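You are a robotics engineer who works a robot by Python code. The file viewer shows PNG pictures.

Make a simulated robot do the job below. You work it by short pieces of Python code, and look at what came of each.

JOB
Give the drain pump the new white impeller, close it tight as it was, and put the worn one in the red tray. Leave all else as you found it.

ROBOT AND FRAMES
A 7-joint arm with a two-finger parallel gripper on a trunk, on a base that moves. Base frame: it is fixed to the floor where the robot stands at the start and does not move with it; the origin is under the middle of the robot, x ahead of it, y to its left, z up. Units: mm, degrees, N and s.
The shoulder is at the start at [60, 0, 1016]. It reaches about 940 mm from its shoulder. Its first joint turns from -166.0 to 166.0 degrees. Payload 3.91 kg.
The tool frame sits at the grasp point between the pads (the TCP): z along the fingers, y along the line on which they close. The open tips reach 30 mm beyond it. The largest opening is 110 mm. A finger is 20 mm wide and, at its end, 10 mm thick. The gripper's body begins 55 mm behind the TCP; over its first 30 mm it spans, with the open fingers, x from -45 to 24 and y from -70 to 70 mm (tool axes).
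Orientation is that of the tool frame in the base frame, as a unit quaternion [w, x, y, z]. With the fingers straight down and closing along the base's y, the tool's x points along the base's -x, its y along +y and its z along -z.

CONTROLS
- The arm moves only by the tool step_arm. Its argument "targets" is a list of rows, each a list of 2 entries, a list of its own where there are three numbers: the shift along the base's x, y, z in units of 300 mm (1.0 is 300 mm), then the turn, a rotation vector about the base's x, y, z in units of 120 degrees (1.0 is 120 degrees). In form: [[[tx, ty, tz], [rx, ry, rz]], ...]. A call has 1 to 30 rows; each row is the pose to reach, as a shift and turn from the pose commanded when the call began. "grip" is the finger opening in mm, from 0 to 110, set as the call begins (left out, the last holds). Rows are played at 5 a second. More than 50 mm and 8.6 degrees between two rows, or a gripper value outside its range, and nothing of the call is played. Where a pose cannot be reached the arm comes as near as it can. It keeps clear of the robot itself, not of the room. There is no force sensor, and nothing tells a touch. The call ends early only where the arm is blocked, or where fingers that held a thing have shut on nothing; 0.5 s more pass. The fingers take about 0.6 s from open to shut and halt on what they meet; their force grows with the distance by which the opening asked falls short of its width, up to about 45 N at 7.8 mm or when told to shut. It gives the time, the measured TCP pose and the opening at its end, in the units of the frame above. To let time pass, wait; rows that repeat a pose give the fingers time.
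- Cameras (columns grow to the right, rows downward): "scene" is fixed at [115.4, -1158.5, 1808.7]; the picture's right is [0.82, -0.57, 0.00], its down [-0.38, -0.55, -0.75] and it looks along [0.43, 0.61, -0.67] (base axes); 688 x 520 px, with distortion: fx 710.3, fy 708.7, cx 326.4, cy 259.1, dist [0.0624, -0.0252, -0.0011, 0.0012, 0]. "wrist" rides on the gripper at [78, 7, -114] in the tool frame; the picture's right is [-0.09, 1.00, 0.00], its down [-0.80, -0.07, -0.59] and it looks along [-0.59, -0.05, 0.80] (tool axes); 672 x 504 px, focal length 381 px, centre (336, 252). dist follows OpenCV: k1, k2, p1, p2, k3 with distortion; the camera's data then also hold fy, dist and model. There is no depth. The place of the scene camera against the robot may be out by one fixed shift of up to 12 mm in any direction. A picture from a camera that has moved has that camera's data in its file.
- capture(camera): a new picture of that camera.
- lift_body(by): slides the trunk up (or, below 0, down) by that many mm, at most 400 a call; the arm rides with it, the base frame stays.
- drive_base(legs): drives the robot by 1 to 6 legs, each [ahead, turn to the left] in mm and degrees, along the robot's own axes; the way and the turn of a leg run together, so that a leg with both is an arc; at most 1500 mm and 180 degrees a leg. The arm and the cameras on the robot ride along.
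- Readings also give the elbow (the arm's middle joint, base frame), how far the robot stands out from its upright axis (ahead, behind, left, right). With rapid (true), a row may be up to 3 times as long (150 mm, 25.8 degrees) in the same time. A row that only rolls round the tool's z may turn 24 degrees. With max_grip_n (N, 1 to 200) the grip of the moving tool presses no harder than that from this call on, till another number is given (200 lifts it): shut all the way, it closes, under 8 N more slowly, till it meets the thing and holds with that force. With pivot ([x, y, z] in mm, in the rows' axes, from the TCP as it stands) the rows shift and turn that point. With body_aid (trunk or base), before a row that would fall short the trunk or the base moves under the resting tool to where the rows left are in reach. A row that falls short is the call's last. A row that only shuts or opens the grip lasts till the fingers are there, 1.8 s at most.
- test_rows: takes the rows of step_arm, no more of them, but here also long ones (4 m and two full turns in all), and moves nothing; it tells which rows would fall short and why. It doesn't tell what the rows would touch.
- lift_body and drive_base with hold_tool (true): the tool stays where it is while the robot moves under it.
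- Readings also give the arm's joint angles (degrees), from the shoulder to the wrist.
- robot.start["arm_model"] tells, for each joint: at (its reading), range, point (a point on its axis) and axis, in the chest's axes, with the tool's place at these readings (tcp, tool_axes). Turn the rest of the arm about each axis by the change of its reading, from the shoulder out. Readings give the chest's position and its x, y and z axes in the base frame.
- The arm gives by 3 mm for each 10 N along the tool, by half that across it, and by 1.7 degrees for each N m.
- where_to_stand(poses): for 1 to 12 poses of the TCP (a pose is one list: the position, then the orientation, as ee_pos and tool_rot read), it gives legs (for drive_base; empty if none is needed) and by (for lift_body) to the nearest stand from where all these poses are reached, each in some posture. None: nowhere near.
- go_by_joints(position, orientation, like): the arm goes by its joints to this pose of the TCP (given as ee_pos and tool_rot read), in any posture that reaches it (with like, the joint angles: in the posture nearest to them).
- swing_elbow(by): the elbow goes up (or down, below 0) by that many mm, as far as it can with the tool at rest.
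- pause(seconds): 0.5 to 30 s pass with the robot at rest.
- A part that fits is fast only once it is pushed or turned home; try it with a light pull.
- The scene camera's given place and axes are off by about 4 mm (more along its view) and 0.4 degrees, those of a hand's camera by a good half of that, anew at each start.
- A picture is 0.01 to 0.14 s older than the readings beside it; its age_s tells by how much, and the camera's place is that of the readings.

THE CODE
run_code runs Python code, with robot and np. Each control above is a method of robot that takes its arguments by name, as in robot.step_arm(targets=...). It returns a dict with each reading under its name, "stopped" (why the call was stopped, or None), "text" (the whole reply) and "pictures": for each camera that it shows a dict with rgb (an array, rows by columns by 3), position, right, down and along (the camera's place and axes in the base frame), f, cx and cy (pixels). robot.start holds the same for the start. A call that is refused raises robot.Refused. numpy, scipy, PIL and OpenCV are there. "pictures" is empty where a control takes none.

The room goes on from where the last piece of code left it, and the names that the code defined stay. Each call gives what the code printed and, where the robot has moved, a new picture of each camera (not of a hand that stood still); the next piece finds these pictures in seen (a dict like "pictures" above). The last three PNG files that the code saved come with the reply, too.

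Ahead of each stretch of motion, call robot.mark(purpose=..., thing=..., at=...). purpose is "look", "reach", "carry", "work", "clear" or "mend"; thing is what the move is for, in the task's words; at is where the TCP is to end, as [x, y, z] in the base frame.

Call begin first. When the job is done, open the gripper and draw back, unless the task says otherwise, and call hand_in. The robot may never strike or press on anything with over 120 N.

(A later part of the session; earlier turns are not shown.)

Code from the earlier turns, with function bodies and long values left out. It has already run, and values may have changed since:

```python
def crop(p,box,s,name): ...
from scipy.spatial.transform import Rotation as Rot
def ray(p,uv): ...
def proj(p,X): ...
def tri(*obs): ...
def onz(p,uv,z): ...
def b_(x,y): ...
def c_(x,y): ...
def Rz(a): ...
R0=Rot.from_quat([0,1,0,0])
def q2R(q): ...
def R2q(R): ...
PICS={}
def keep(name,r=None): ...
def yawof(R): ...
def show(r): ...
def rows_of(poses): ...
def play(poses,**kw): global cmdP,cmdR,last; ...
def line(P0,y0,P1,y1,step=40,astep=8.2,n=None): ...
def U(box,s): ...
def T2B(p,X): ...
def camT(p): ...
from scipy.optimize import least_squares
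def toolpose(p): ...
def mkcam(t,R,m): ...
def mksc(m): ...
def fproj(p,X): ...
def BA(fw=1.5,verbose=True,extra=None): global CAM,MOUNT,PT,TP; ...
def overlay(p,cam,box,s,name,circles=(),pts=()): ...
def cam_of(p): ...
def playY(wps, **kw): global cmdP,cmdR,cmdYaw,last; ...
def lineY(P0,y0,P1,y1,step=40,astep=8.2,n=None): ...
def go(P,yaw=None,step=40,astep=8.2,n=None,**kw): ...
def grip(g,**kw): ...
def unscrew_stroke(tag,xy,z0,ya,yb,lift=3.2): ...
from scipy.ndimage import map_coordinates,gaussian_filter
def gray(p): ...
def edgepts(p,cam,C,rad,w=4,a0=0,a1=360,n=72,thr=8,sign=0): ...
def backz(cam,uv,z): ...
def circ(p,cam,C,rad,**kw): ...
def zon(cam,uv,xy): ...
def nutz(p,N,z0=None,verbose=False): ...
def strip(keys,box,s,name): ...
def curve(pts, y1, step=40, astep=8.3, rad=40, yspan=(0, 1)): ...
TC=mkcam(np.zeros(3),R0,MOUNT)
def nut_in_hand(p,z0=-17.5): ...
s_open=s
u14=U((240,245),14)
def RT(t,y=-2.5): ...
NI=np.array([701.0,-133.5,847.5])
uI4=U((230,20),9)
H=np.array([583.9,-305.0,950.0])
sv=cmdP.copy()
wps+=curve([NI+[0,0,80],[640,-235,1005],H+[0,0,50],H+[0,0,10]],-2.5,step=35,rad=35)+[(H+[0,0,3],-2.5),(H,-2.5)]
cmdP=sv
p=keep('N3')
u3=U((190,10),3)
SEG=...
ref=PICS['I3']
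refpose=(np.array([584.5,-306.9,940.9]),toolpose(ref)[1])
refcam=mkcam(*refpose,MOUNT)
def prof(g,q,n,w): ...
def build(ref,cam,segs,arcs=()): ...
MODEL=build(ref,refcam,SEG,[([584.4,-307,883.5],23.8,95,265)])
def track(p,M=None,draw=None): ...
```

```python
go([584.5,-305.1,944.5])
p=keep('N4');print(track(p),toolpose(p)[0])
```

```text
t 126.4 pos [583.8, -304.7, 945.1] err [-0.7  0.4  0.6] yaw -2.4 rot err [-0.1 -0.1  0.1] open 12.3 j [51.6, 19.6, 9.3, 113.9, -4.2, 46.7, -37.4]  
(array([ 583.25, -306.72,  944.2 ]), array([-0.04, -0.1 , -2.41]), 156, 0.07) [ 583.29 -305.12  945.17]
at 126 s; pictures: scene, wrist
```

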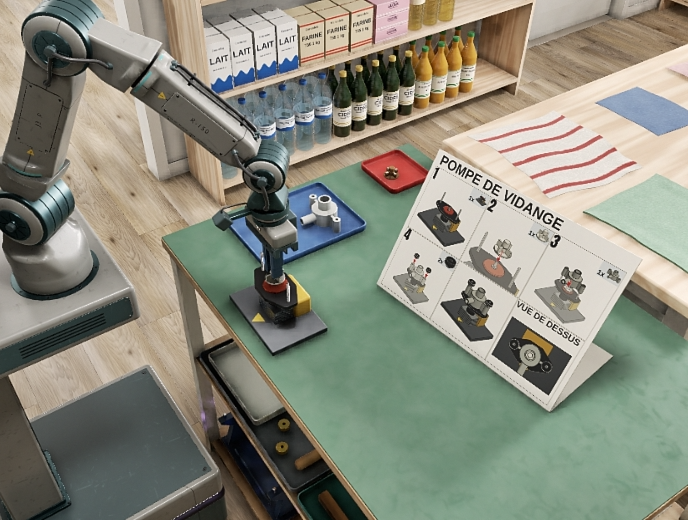

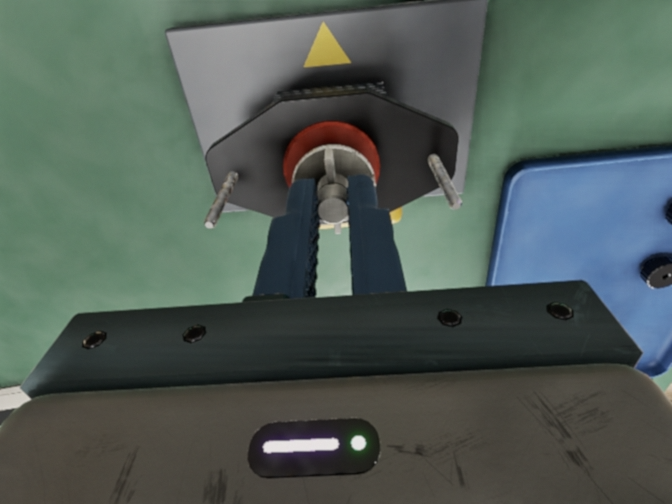

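```python
robot.mark(purpose="work",thing="new white impeller: press onto the shaft",at=[583,-307,933])
playY([([584.1,-305.5,z],-2.5) for z in (942.5,940,937)])
p=keep('N5');print(track(p),toolpose(p)[0],circ(p,TC,[0.5,0,-21.7],6.4,w=2,thr=2))
```

```text
t 127.3 pos [582.1, -306.4, 938.0] err [-2.  -0.9  1. ] yaw -2.5 rot err [-0.2 -0.1 -0. ] open 12.3 j [51.4, 20.1, 9.1, 114.3, -4.4, 45.7, -37.3]  
(array([ 582.7 , -307.06,  938.34]), array([-0.19, -0.07, -2.44]), 156, 0.1) [ 582.5  -306.54  938.41] (array([  1.16,  -0.13, -21.7 ]), np.float64(6.000349556539832), array([332.39, 210.42]), 58, np.float64(0.04925327609735097))
at 127 s; pictures: scene, wrist
```

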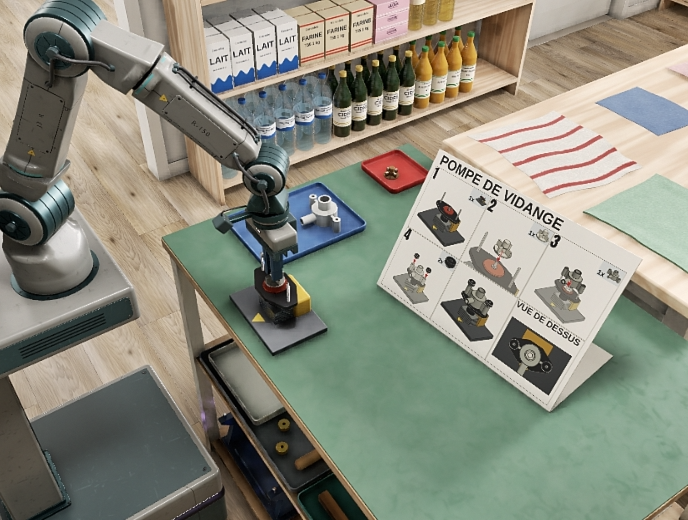

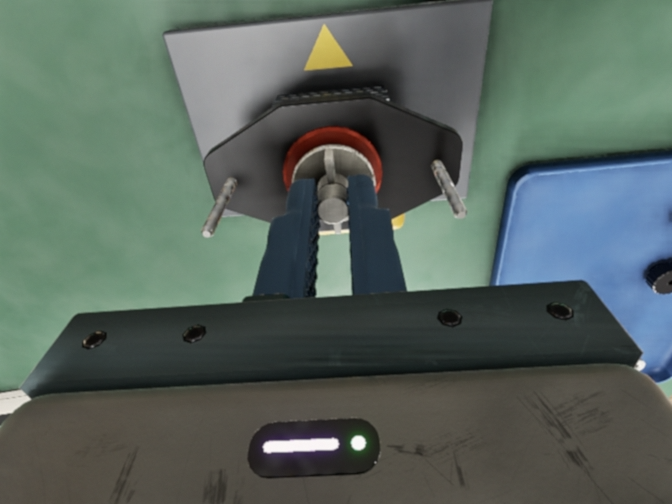

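```python
playY([([584.1,-305.5,z],-2.5) for z in (934,931,928,925)])
p=keep('N6');print(track(p),toolpose(p)[0],circ(p,TC,[0.5,0,-21.7],6.4,w=2,thr=2))
strip(['I2','N6'],(270,110,400,260),6,'a.png')
```

```text
t 128.3 pos [583.2, -306.4, 934.5] err [-0.9 -0.9  9.5] yaw -2.5 rot err [-0.3 -0.2 -0. ] open 12.3 j [51.3, 20.8, 9.0, 114.4, -4.6, 44.8, -37.2]  
(array([ 582.63, -307.59,  933.07]), array([-0.21, -0.17, -2.34]), 156, 0.09) [ 582.94 -306.94  934.18] (array([  1.14,  -0.11, -21.7 ]), np.float64(5.990358752640176), array([332.43, 210.38]), 55, np.float64(0.07237784130786284))
at 128 s; pictures: scene, wrist, a.png
```

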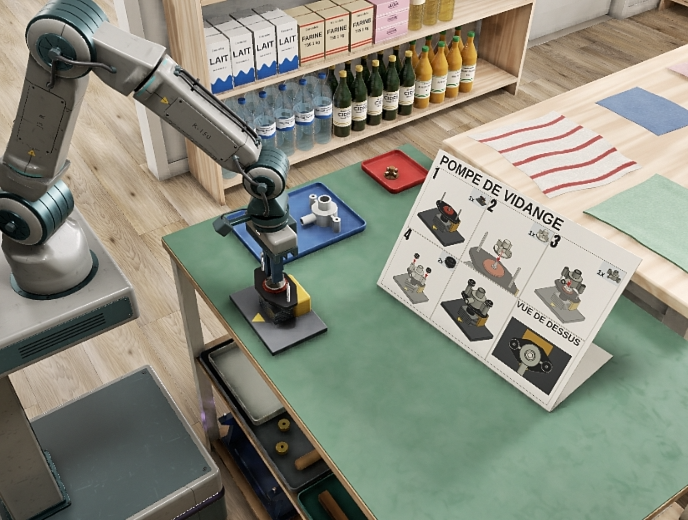

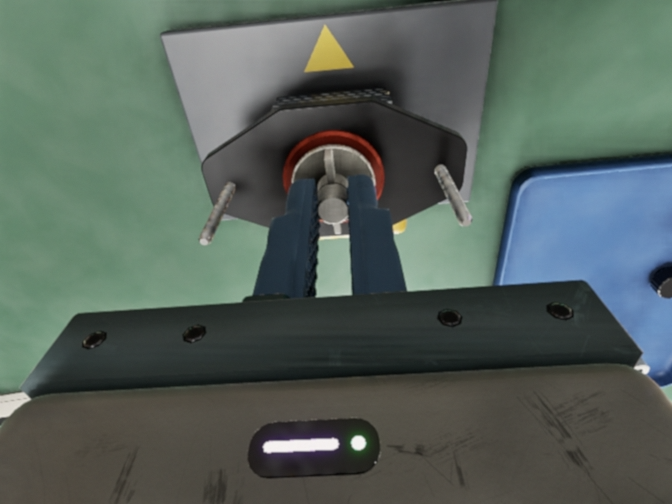

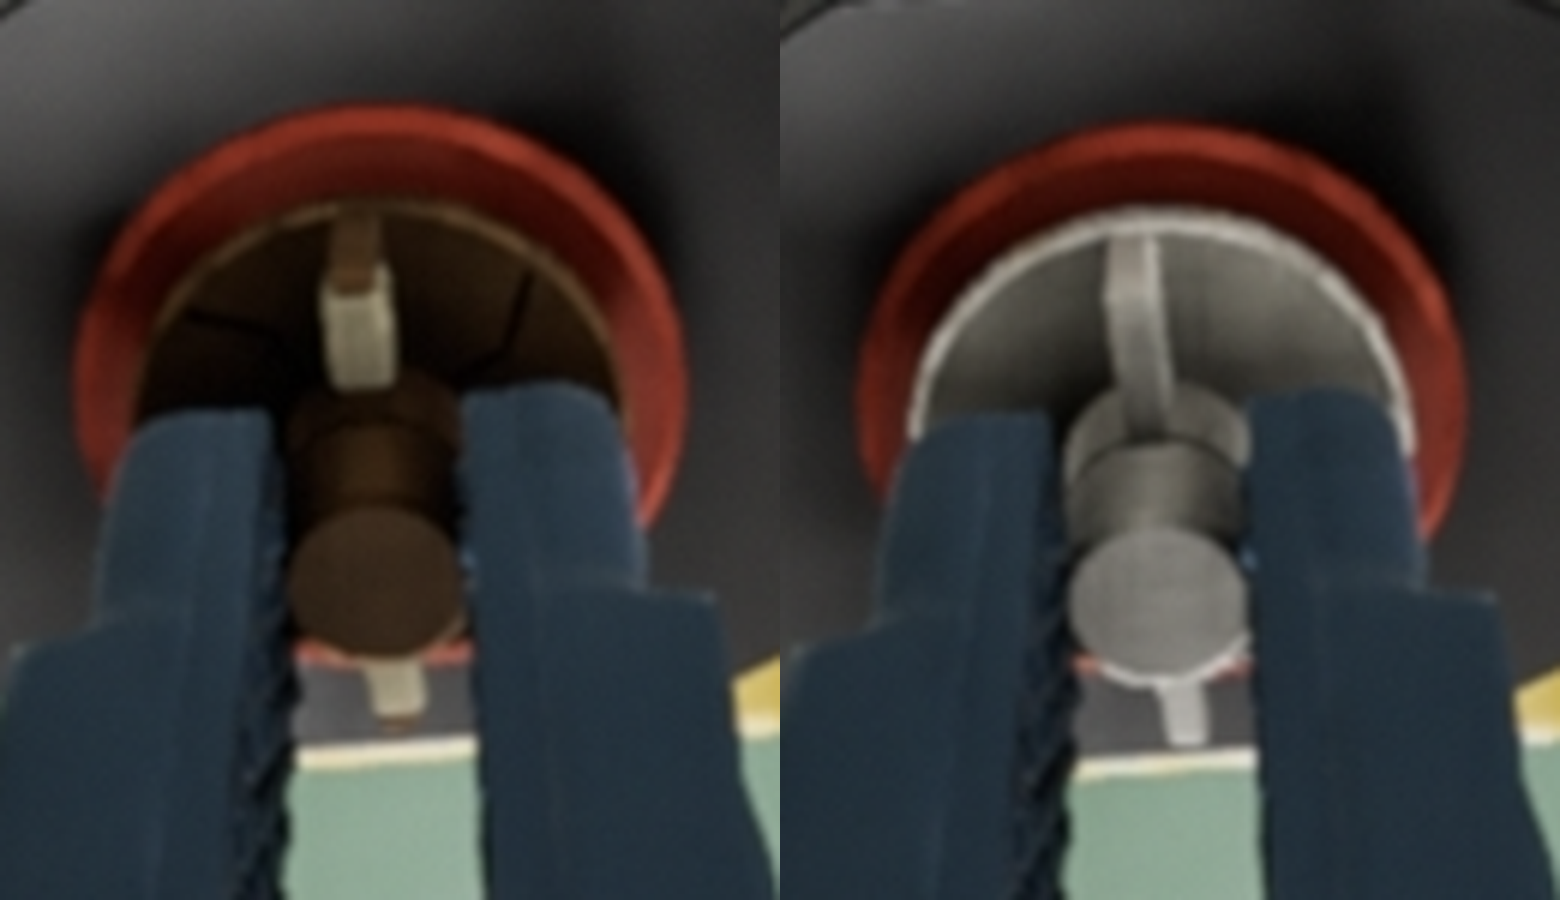

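```python
playY([([584.0,-305.5,z],-2.5) for z in (931,935.3)])
p=keep('N7');print(track(p),toolpose(p)[0],circ(p,TC,[0.5,0,-21.7],6.4,w=2,thr=2))
def redtop(p):
    g=gray(p);v=(g[100:145,330:338,0]-g[100:145,330:338,1]).mean(1);d=np.gradient(v);k=np.argmax(d)
    return 100+k+.5*(d[k-1]-d[k+1])/(d[k-1]-2*d[k]+d[k+1])
for k in ('I2','I3','N5','N6','N7'): print(k,redtop(PICS[k]))
```

```text
t 128.9 pos [583.3, -306.5, 934.6] err [-0.7 -1.  -0.7] yaw -2.5 rot err [-0.2 -0.1 -0. ] open 12.3 j [51.3, 20.5, 9.0, 114.5, -4.5, 45.0, -37.3]  
(array([ 582.71, -307.67,  933.08]), array([-0.11, -0.05, -2.35]), 156, 0.12) [ 583.69 -306.31  933.9 ] (array([  1.1 ,  -0.12, -21.7 ]), np.float64(5.981620300499529), array([332.41, 210.29]), 54, np.float64(0.06311241165093007))
I2 126.99887378138195
I3 120.73783893814807
N5 126.10866289402152
N6 129.96412682077798
N7 129.97166609015423
at 129 s; pictures: scene, wrist
```

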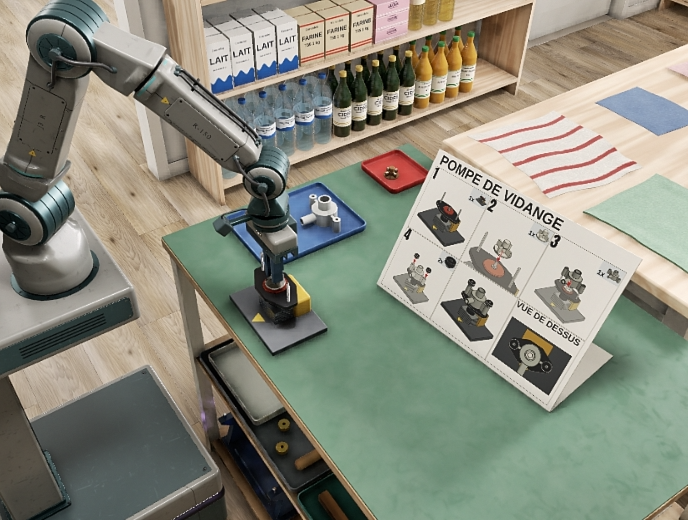

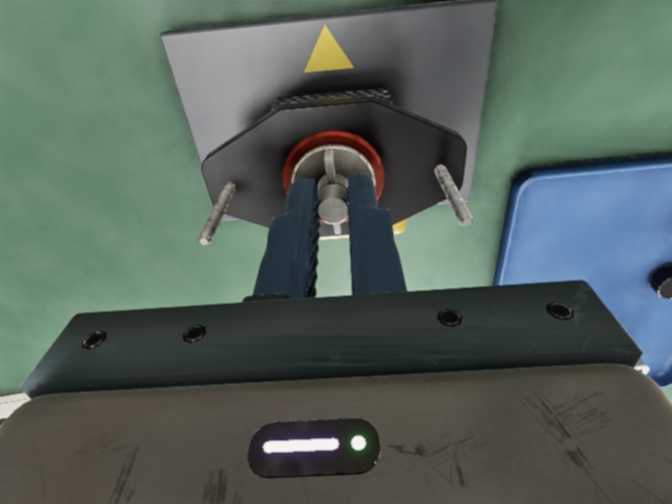

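```python
robot.mark(purpose="clear",thing="new white impeller",at=[584,-307,985])
grip(40)
p=keep('N8');print(track(p))
robot.mark(purpose="reach",thing="pump cover",at=[830,-112,869])
PC2=np.array([830.2,-110,868.6])
wps=curve([[584,-305.5,990],[760,-168,965],PC2+[0,0,70],PC2+[0,0,30]],-2.5,step=35,rad=30)+[(PC2+[0,0,z],-2.5) for z in (15,5,0)]
playY(wps)
p=keep('K0');print(toolpose(p)[0],circ(p,TC,[0,0,-9],11,sign=1))
s=robot.capture(camera='scene')['pictures']['scene'];s_new=s
strip([s_open,s],(250,255,300,305),14,'b.png')
strip(['I1','N8'],(270,110,400,260),6,'a.png')
```

```text
t 129.6 pos [583.3, -307.1, 936.0] err [-0.7 -1.6  0.7] yaw -2.5 rot err [-0.2 -0.1 -0. ] open 40.2 j [51.3, 20.4, 9.0, 114.4, -4.5, 45.3, -37.3]  
(array([ 582.75, -307.69,  935.34]), array([-0.15, -0.06, -2.35]), 136, 0.11)
t 133.1 pos [830.0, -111.9, 869.9] err [-0.2 -1.9  1.3] yaw -2.5 rot err [-0.2 -0.1 -0. ] open 40.2 j [19.7, 43.1, 12.9, 87.5, -11.6, 50.6, -0.3]  
[ 829.3  -112.06  869.83] (array([ 0.58,  0.49, -9.  ]), np.float64(11.054257594000136), array([333.62, 225.86]), 72, np.float64(0.08153192094227357))
at 133 s; pictures: scene, wrist, b.png, a.png
```

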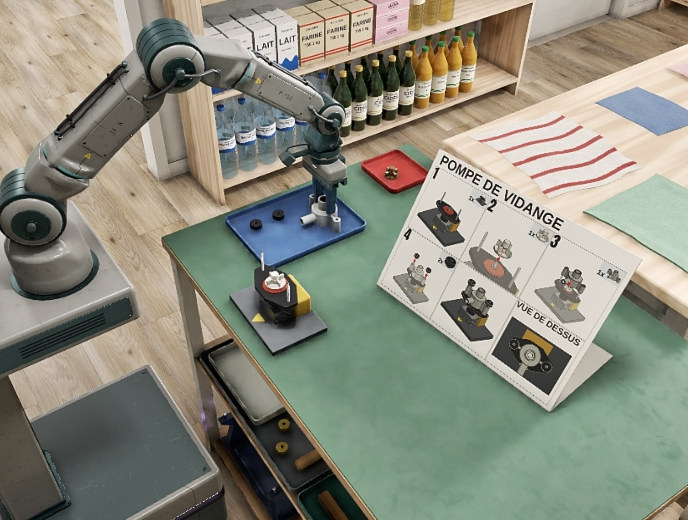

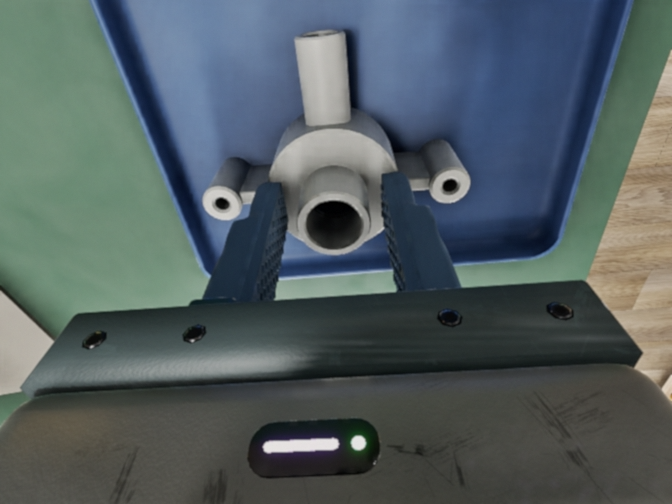

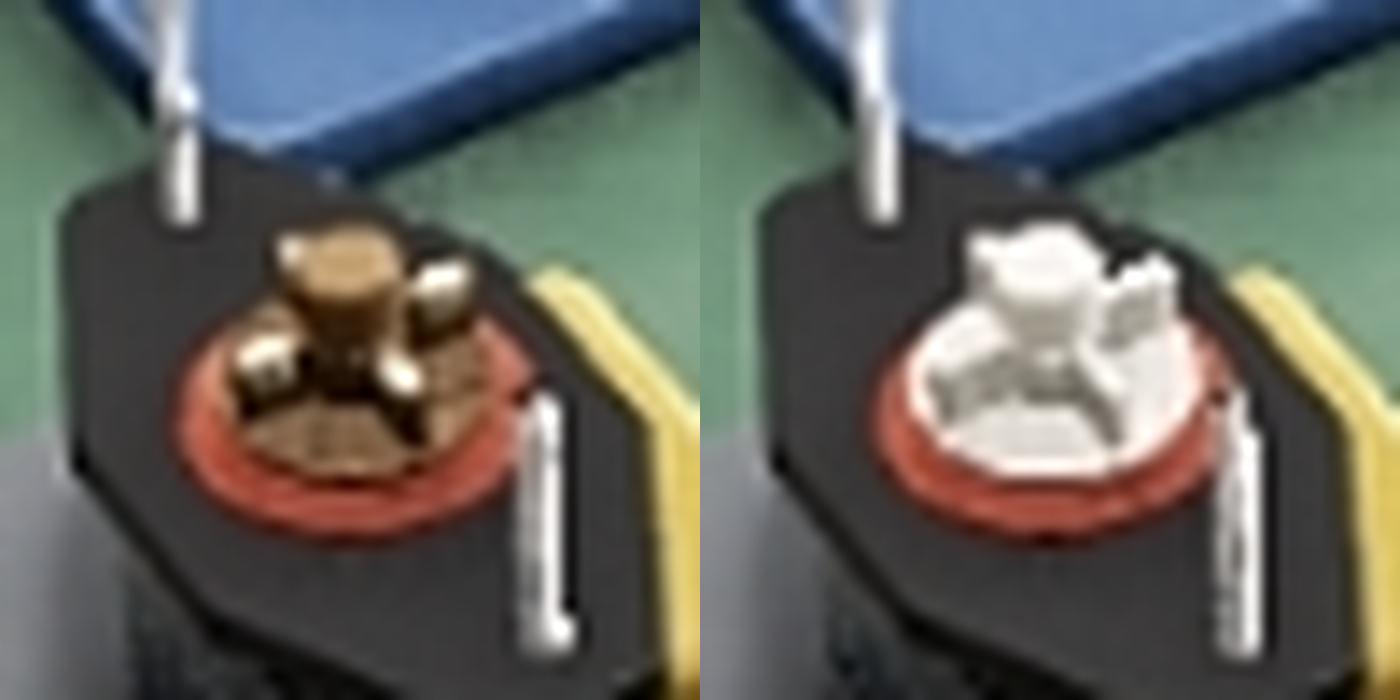

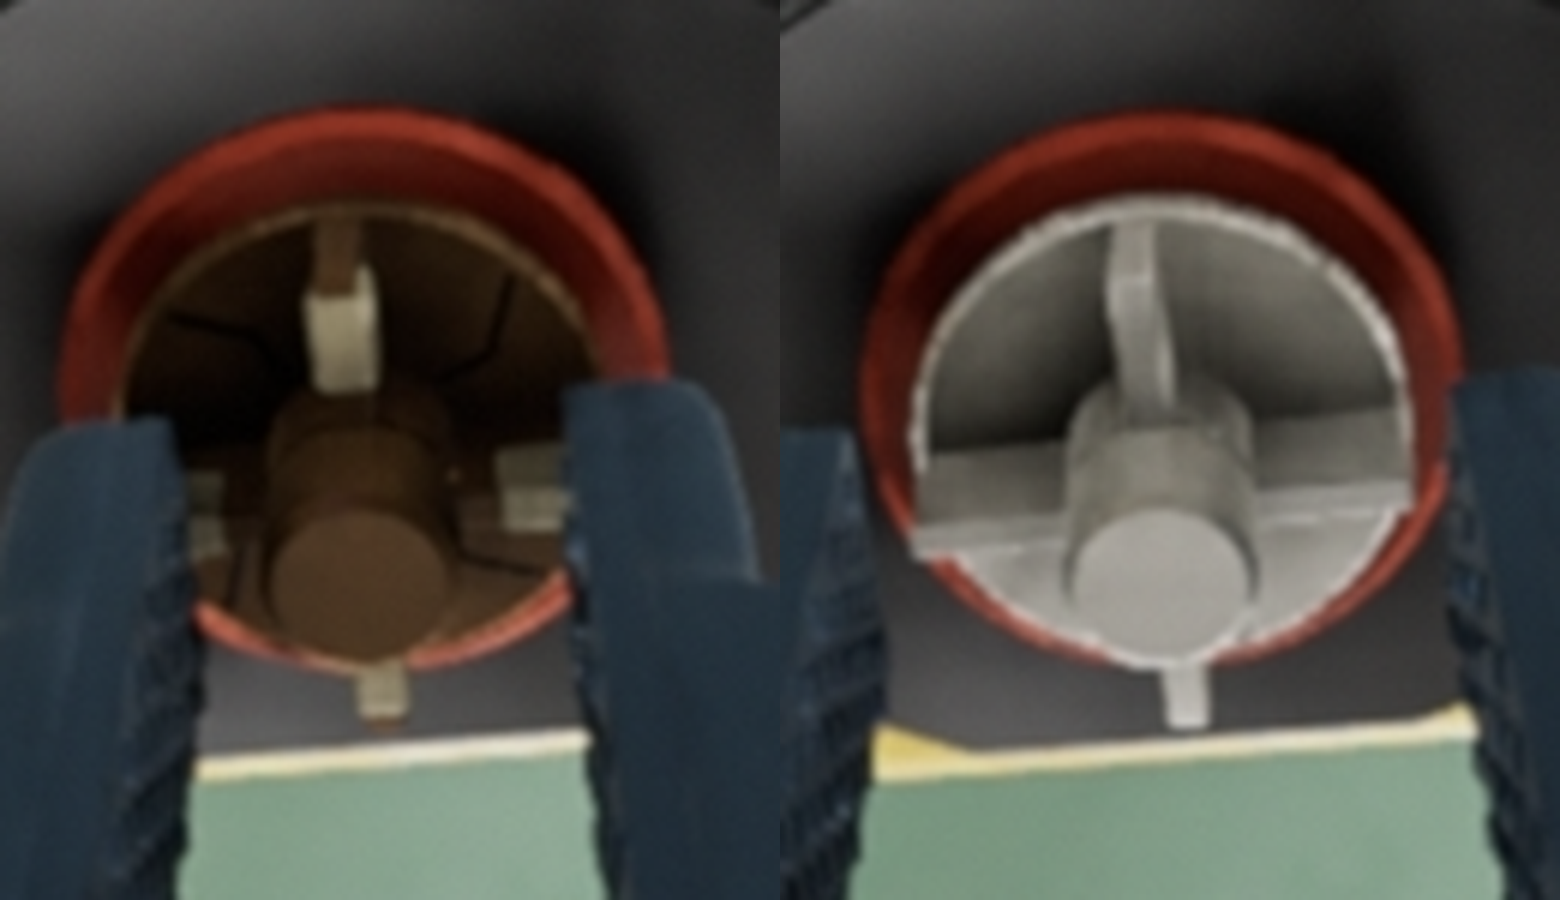

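```python
grip(0)
keep('K1')
robot.mark(purpose="carry",thing="pump cover onto the studs",at=[584,-307,948])
H=np.array([584.5,-305.2,1000.0])
wps=[(PC2+[0,0,12],-2.5)]
sv=cmdP.copy();cmdP=wps[0][0].copy()
wps+=curve([PC2+[0,0,75],[680,-230,1030],H+[0,0,35],H+[0,0,10]],-2.5,step=35,rad=30)+[(H+[0,0,3],-2.5),(H,-2.5)]
cmdP=sv
playY(wps)
p=keep('K2');print(track(p),toolpose(p)[0])
def cover_in_hand(p):
    a=circ(p,TC,[0.5,50,-32],8.3,w=3,a0=-120,a1=120,sign=-1)[2];b=circ(p,TC,[0.5,-50,-32],8.3,w=3,a0=-120,a1=120,sign=-1)[2]
    a2=circ(p,TC,[0.5,50,-32],2.8,w=3,sign=1)[2];b2=circ(p,TC,[0.5,-50,-32],2.8,w=3,sign=1)[2]
    out=[]
    for a_,b_x in ((a,b),(a2,b2)):
        d=np.linalg.norm(backz(TC,a_,-32)-backz(TC,b_x,-32));z=114-(146)*100/d
        A=backz(TC,a_,z)[0];B=backz(TC,b_x,z)[0];out.append((A.round(2),B.round(2),a_.round(1),b_x.round(1)))
    return out
for k in ('C3','C4','C6','K0','K1','K2'): print(k,cover_in_hand(PICS[k]))
strip(['C3','K2'],(190,10,480,260),3,'a.png')
```

```text
t 133.7 pos [830.1, -111.9, 869.8] err [-0.1 -1.9  1.2] yaw -2.5 rot err [-0.2 -0.1 -0. ] open 27.7 j [19.7, 43.1, 12.9, 87.5, -11.6, 50.6, -0.3]  
t 137.0 pos [585.0, -306.2, 1000.6] err [ 0.5 -1.   0.6] yaw -2.4 rot err [-0.  -0.1  0.1] open 27.7 j [49.6, 15.0, 6.9, 109.8, -2.1, 55.3, -39.2]  
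(array([ 584.09, -306.83,  999.01]), array([ 0.02, -0.08, -2.31]), 90, 0.18) [ 585.01 -306.56  999.66]
C3 [(array([ -0.08,  49.95, -32.88]), array([ -0.05, -50.05, -32.88]), array([449.7, 185.5]), array([219. , 203.8])), (array([  0.12,  50.05, -33.22]), array([ -0.07, -49.95, -33.22]), array([449.7, 185.6]), array([219.4, 203.3]))]
C4 [(array([  0.  ,  50.04, -33.04]), array([ -0.09, -49.96, -33.04]), array([449.8, 185.5]), array([219.3, 203.5])), (array([ -0.15,  50.16, -32.94]), array([ -0.15, -49.84, -32.94]), array([450.2, 185.3]), array([219.5, 203.5]))]
C6 [(array([ -0.14,  50.02, -32.7 ]), array([ -0.05, -49.98, -32.7 ]), array([450. , 185.5]), array([219.1, 204. ])), (array([ -0.15,  50.17, -32.6 ]), array([ -0.18, -49.83, -32.6 ]), array([450.4, 185.6]), array([219.3, 203.8]))]
K0 [(array([  0.85,  50.35, -34.92]), array([  1.02, -49.65, -34.92]), array([449.3, 185.2]), array([221.7, 203.5])), (array([  1.33,  50.65, -34.4 ]), array([  0.61, -49.35, -34.4 ]), array([450.2, 186.7]), array([221.8, 203.2]))]
K1 [(array([  0.96,  50.25, -34.18]), array([  0.42, -49.75, -34.18]), array([449.5, 186.3]), array([220.7, 203.2])), (array([  1.37,  50.24, -34.52]), array([  0.58, -49.76, -34.52]), array([449.2, 186.8]), array([221. , 203.1]))]
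K2 [(array([  0.89,  50.16, -33.91]), array([  0.5 , -49.84, -33.91]), array([449.4, 186.4]), array([220.4, 203.7])), (array([  1.35,  50.22, -34.55]), array([  0.55, -49.78, -34.55]), array([449.1, 186.7]), array([220.9, 203. ]))]
at 137 s; pictures: scene, wrist, a.png
```

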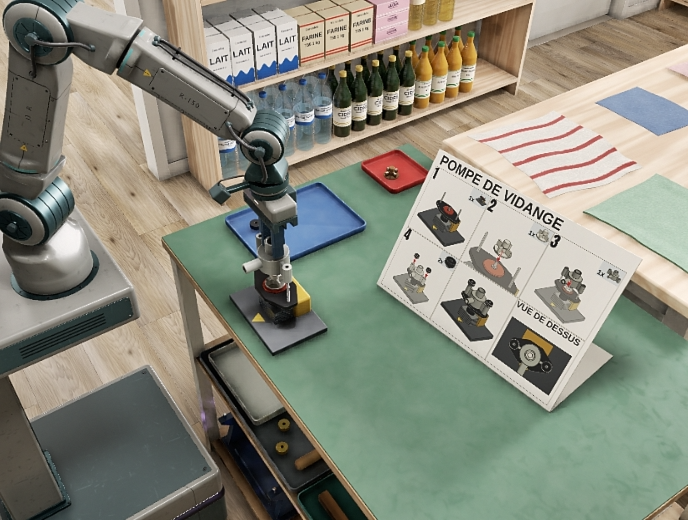

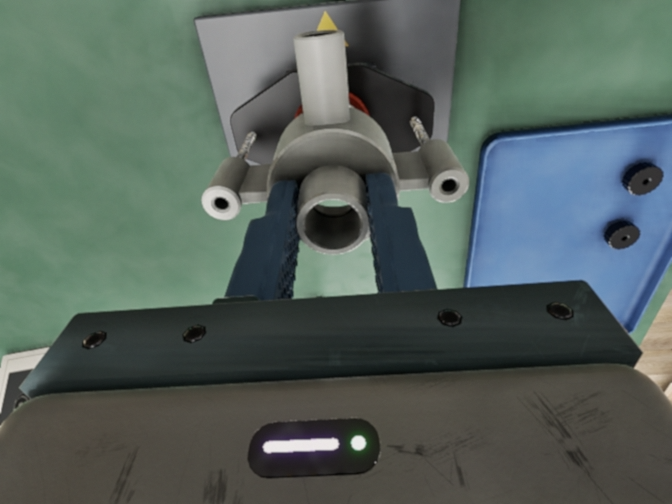

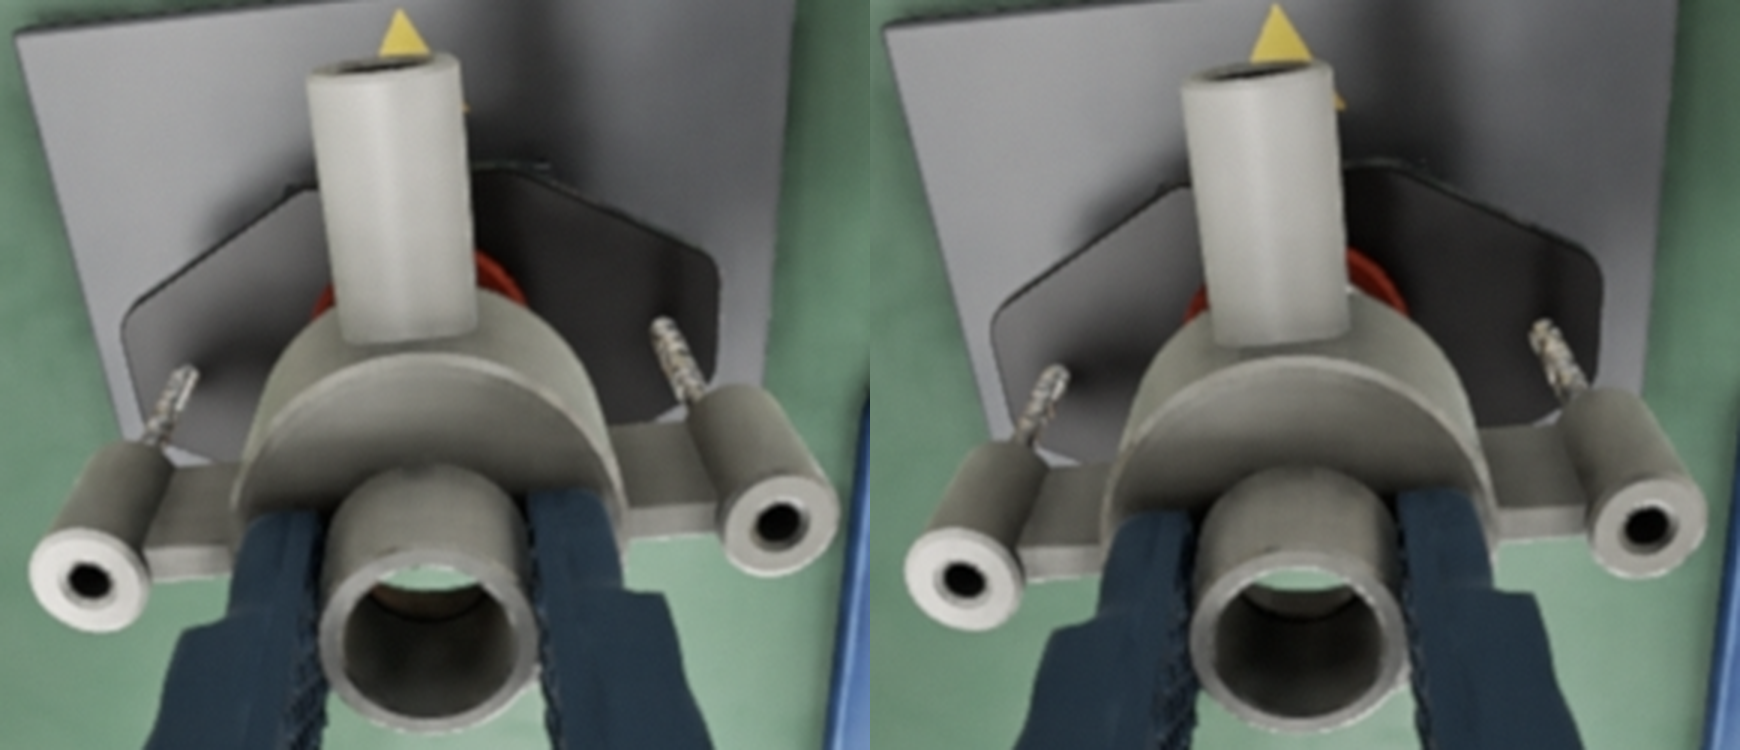

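```python
go([583.5,-305.9,996.0],-2.3)
p=keep('K3');tr=track(p);print(tr,toolpose(p)[0])
d=np.array([583.25,-307.6])-tr[0][:2];print(d)
if np.linalg.norm(d)<1.2:
    xy=cmdP[:2]+.8*d
    playY([([xy[0],xy[1],z],-2.3) for z in (994,991,987)])
    p=keep('K4');print(track(p),toolpose(p)[0],cover_in_hand(p))
```

```text
t 137.5 pos [582.7, -304.8, 994.9] err [-0.8  1.1 -1.1] yaw -2.4 rot err [-0.  -0.1 -0.1] open 27.7 j [49.6, 15.2, 6.9, 110.4, -2.2, 54.6, -39.2]  
(array([ 583.17, -305.96,  994.67]), array([-0.02, -0.07, -2.38]), 83, 0.16) [ 583.13 -305.16  995.26]
[ 0.08 -1.64]
at 138 s; pictures: scene, wrist
```

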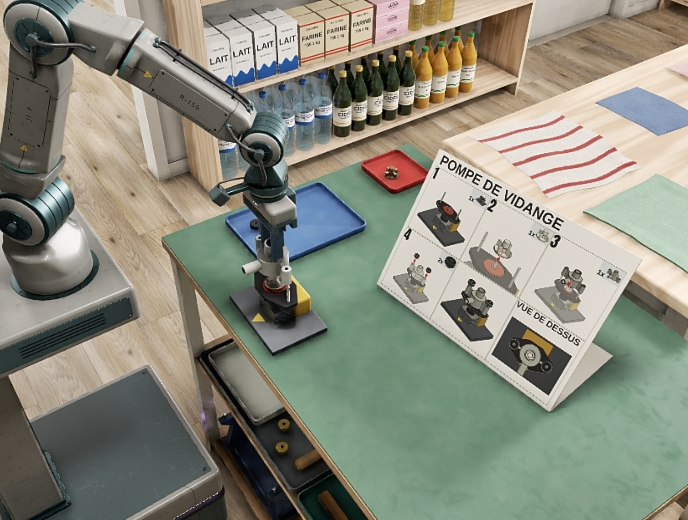

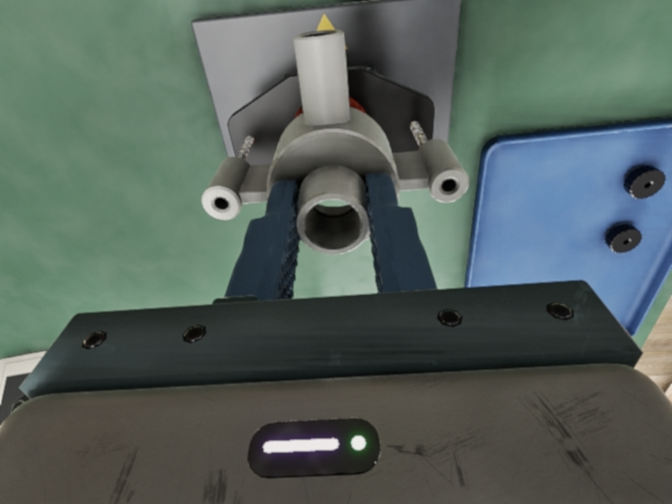

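```python
go([583.5,-307.2,995.7],-2.3)
p=keep('K3');tr=track(p);print(tr,toolpose(p)[0])
d=np.array([583.25,-307.6])-tr[0][:2];print(d)
if np.linalg.norm(d)<1.2:
    xy=cmdP[:2]+.6*d
    playY([([xy[0],xy[1],z],-2.3) for z in (994,991,987)])
    p=keep('K4');print(track(p),toolpose(p)[0],cover_in_hand(p))
```

```text
t 138.1 pos [584.9, -307.2, 996.0] err [1.4 0.  0.3] yaw -2.4 rot err [-0.  -0.1 -0.1] open 27.7 j [49.6, 15.4, 6.8, 110.0, -2.2, 54.6, -39.3]  
(array([ 583.76, -307.89,  994.54]), array([-0.01, -0.08, -2.38]), 89, 0.17) [ 584.69 -307.26  995.86]
[-0.51  0.29]
t 138.9 pos [583.6, -307.9, 988.0] err [ 0.4 -0.9  1. ] yaw -2.5 rot err [ 0.   0.  -0.2] open 27.7 j [49.7, 16.0, 6.7, 110.7, -2.2, 53.4, -39.4]  
(array([ 582.86, -308.48,  986.68]), array([ 0.  , -0.05, -2.45]), 88, 0.17) [ 583.27 -307.91  988.15] [(array([  0.72,  50.05, -33.56]), array([  0.6 , -49.95, -33.56]), array([449.4, 186.4]), array([220. , 204.3])), (array([  1.34,  50.23, -34.54]), array([  0.55, -49.77, -34.54]), array([449.2, 186.7]), array([220.9, 203. ]))]
at 139 s; pictures: scene, wrist
```

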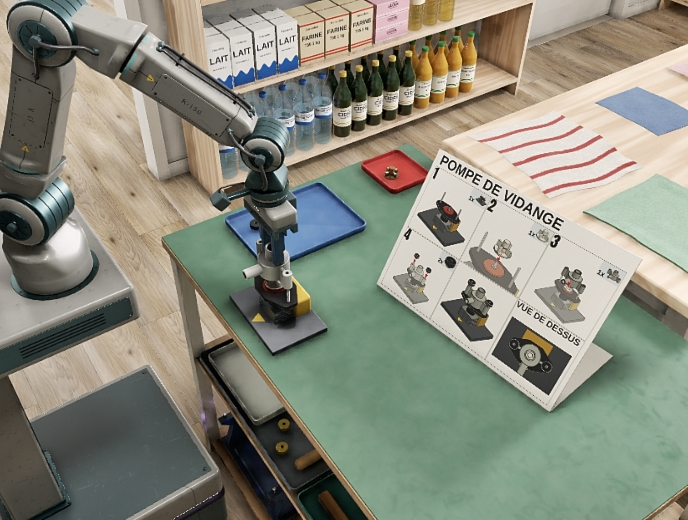

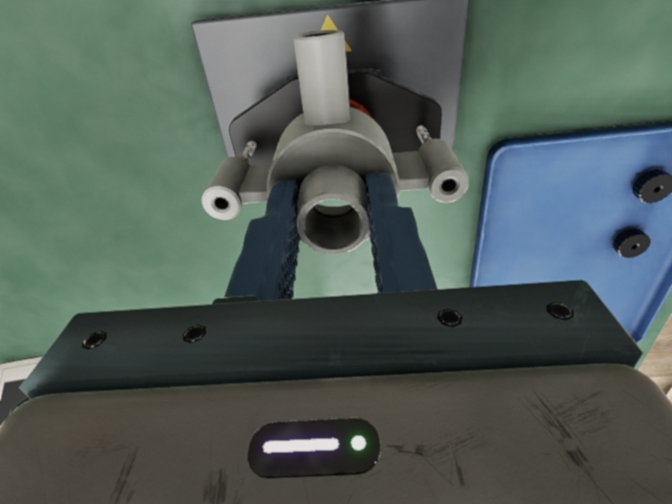

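```python
playY([([583.6,-305.8,z],-2.3) for z in (980,971,962,955,950,946)])
p=keep('K5');print(track(p),toolpose(p)[0],cover_in_hand(p))
strip(['C2','K5'],(190,10,480,260),3,'a.png')
```

```text
t 140.4 pos [583.7, -307.2, 948.0] err [ 0.1 -1.4  2. ] yaw -2.5 rot err [-0.1 -0.1 -0.2] open 27.7 j [49.1, 19.2, 6.3, 113.4, -2.8, 47.4, -38.8]  
(array([ 582.78, -307.82,  948.43]), array([-0.04, -0.06, -2.38]), 80, 0.15) [ 583.74 -306.83  948.24] [(array([  1.12,  50.14, -34.08]), array([  0.55, -49.85, -34.08]), array([449.3, 186.7]), array([220.5, 203.6])), (array([  0.86,  49.97, -33.81]), array([  1.  , -50.03, -33.81]), array([449.1, 186.5]), array([220.2, 204.8]))]
at 140 s; pictures: scene, wrist, a.png
```

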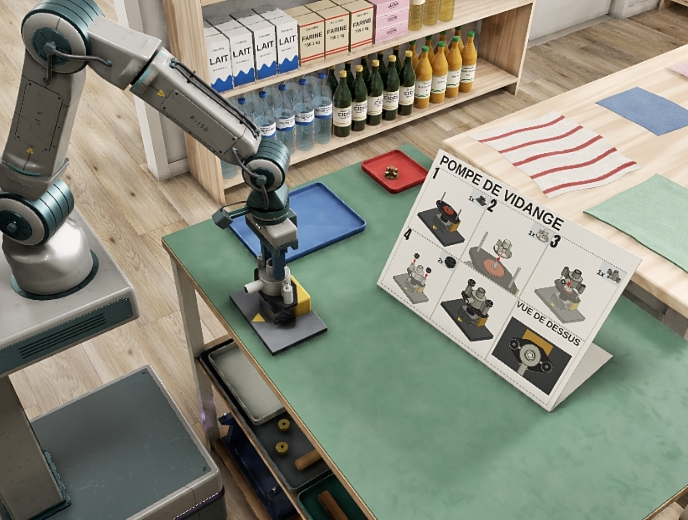

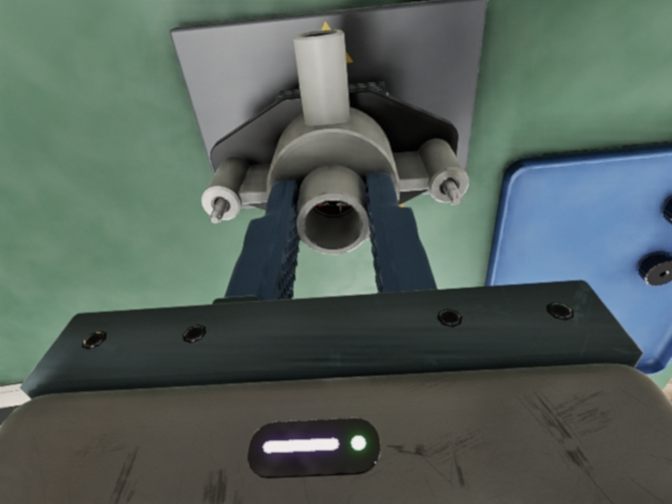

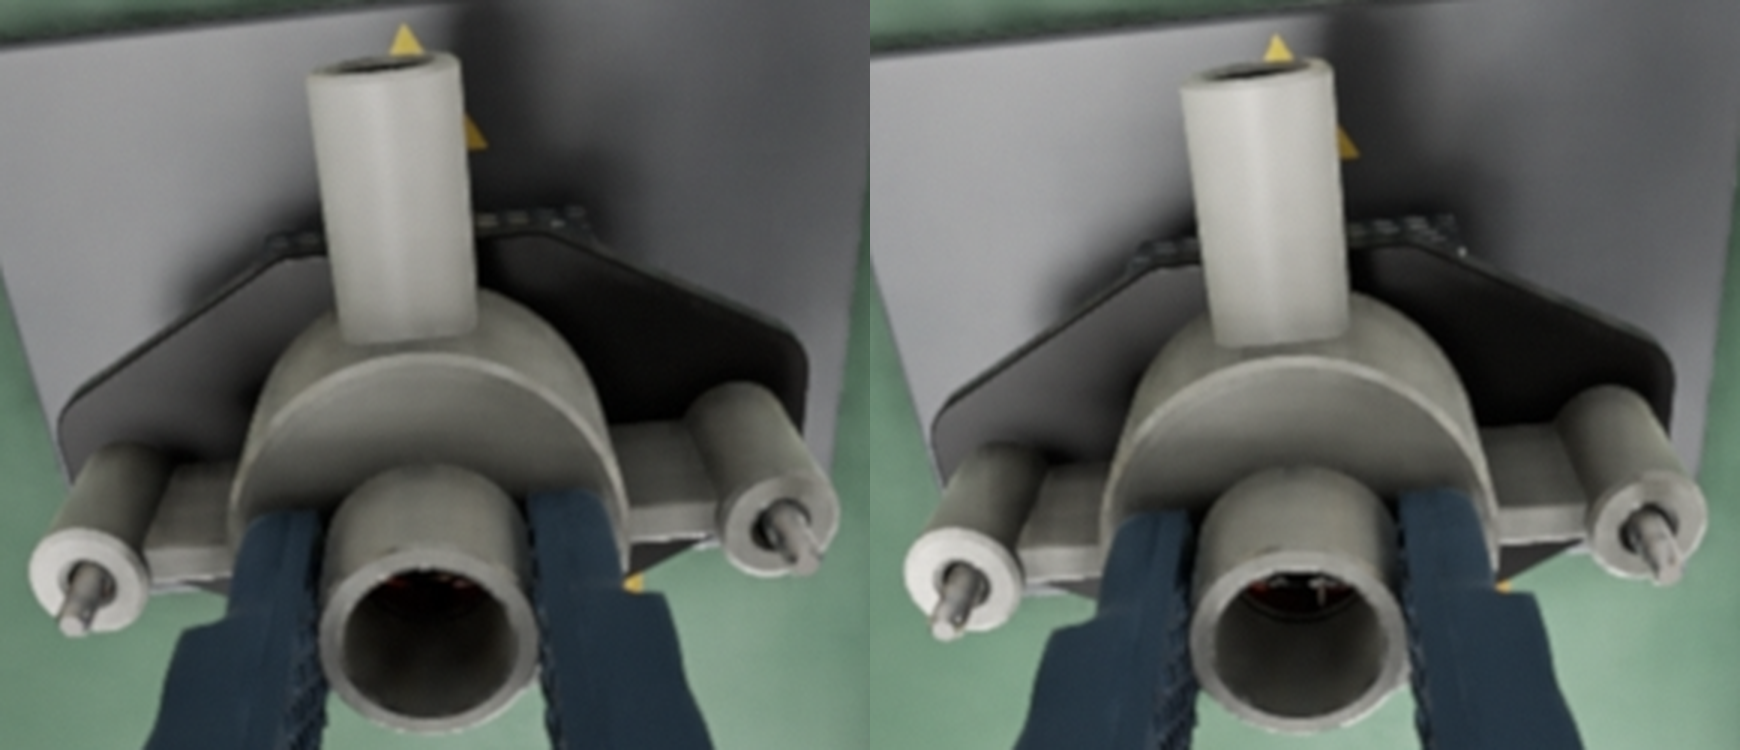

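```python
for k in ('N0','N2','R7','I4'):
    p=PICS[k];c=cam_of(p)
    print(k,[circ(p,c,C,3,sign=1,thr=3)[0] for C in ([[685,-51.8,820.8],[745,-51.8,820.8]] if k!='R7' else [[685,-51.8,820.8]])])
robot.mark(purpose="clear",thing="pump cover",at=[584,-307,995])
go(cmdP+[0,0,2],n=1,grip=38)
keep('K6')
robot.mark(purpose="reach",thing="left thumb nut in the blue tray",at=[685,-52,838])
G=np.array([685,-50.0,837.5])
wps=curve([[583.6,-305.8,1003],[645,-150,975],G+[0,0,70],G+[0,0,26]],65,step=32,rad=25,yspan=(.17,1))
playY(wps)
p=keep('A0');print(toolpose(p)[0],circ(p,cam_of(p),[685,-51.8,820.8],3,sign=1,thr=3)[0])
overlay(p,cam_of(p),(270,120,400,240),7,'a.png',[([685.2,-51.8,820.8],13),([685.2,-51.8,820.8],3)])
```

```text
N0 [array([685.61, -53.06, 820.8 ]), array([743.79, -52.45, 820.8 ])]
N2 [array([685.37, -53.01, 820.8 ]), array([743.21, -52.25, 820.8 ])]
R7 [array([685.98, -51.88, 820.8 ])]
I4 [array([685.43, -53.26, 820.8 ]), array([744.34, -52.66, 820.8 ])]
t 140.9 pos [582.5, -305.7, 947.8] err [-1.1  0.1 -0.2] yaw -2.5 rot err [-0.1 -0.1 -0.2] open 37.7 j [49.2, 19.1, 6.3, 113.7, -2.8, 47.2, -38.9]  
t 143.8 pos [685.5, -52.2, 860.8] err [ 0.5 -2.2 -2.7] yaw 65.3 rot err [0.3 0.  0.3] open 37.7 j [27.7, 28.5, 24.7, 120.5, -19.9, 35.1, -54.4]  
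[685.32 -51.56 861.9 ] [685.61 -52.63 820.8 ]
at 144 s; pictures: scene, wrist, a.png
```

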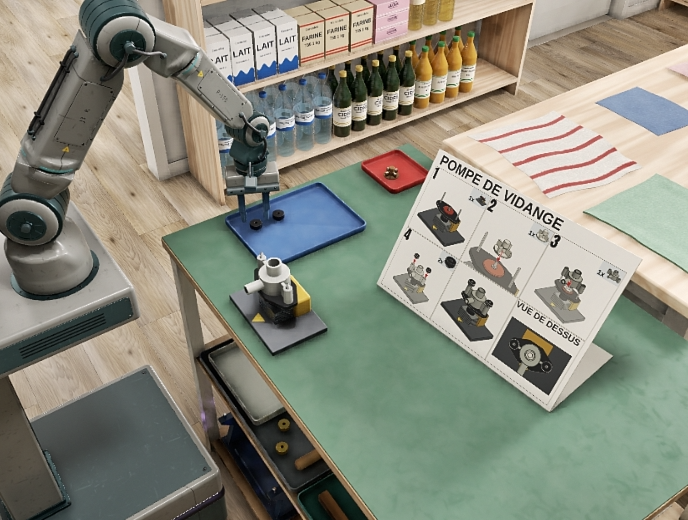

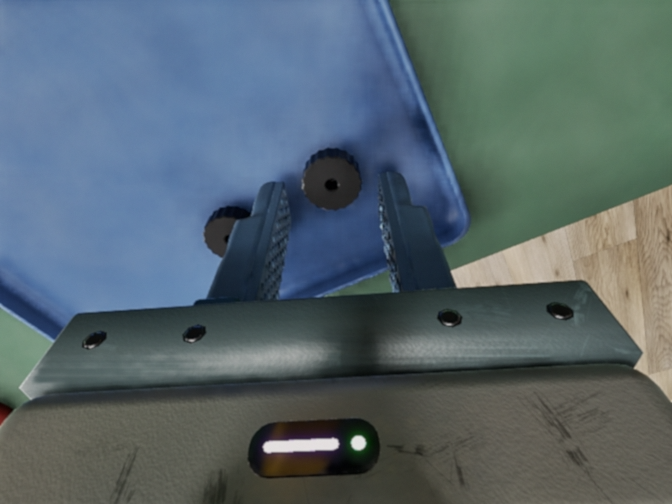

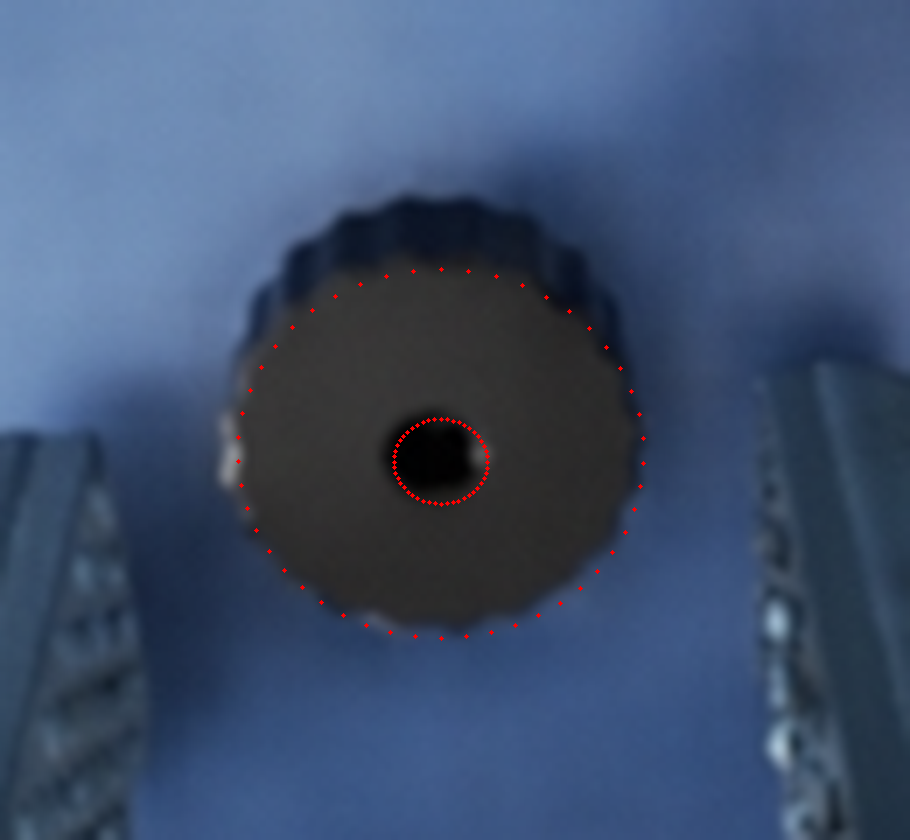

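```python
G=np.array([685.2,-50.6,838.0])
go(G,step=13)
p=keep('A1');print(toolpose(p)[0],nut_in_hand(p))
grip(0)
p=keep('A2');print(toolpose(p)[0],nut_in_hand(p))
robot.mark(purpose="carry",thing="left thumb nut onto its stud",at=[586,-257,954])
H=np.array([586.8,-255.7,966.0])
wps=curve([G+[0,0,70],[625,-180,1000],H+[0,0,34],H+[0,0,9]],135,step=32,rad=30,yspan=(.08,1))+[(H+[0,0,3],135),(H,135)]
playY(wps)
p=keep('A3');print(toolpose(p)[0],nut_in_hand(p))
strip(['L5b','A3'],(210,0,510,260),3,'a.png')
```

```text
t 144.6 pos [688.1, -53.3, 837.3] err [ 2.9 -2.7 -0.7] yaw 65.1 rot err [0.3 0.2 0.1] open 37.7 j [26.1, 31.6, 22.6, 120.6, -21.9, 31.9, -52.8]  
[687.44 -53.72 837.17] [  2.29 -16.86]
t 145.2 pos [688.0, -53.2, 837.4] err [ 2.8 -2.6 -0.6] yaw 65.1 rot err [0.3 0.2 0.1] open 25.3 j [26.1, 31.6, 22.6, 120.6, -22.0, 31.8, -52.7]  
[687.37 -53.64 837.27] [  0.37 -16.95]
t 148.1 pos [586.5, -256.7, 967.0] err [-0.3 -1.   1. ] yaw 135.1 rot err [-0.   0.3  0.1] open 25.3 j [72.6, 17.2, 39.5, 118.0, -14.4, 49.7, -159.9]  
[ 586.21 -256.75  967.4 ] [  0.13 -16.96]
at 148 s; pictures: scene, wrist, a.png
```

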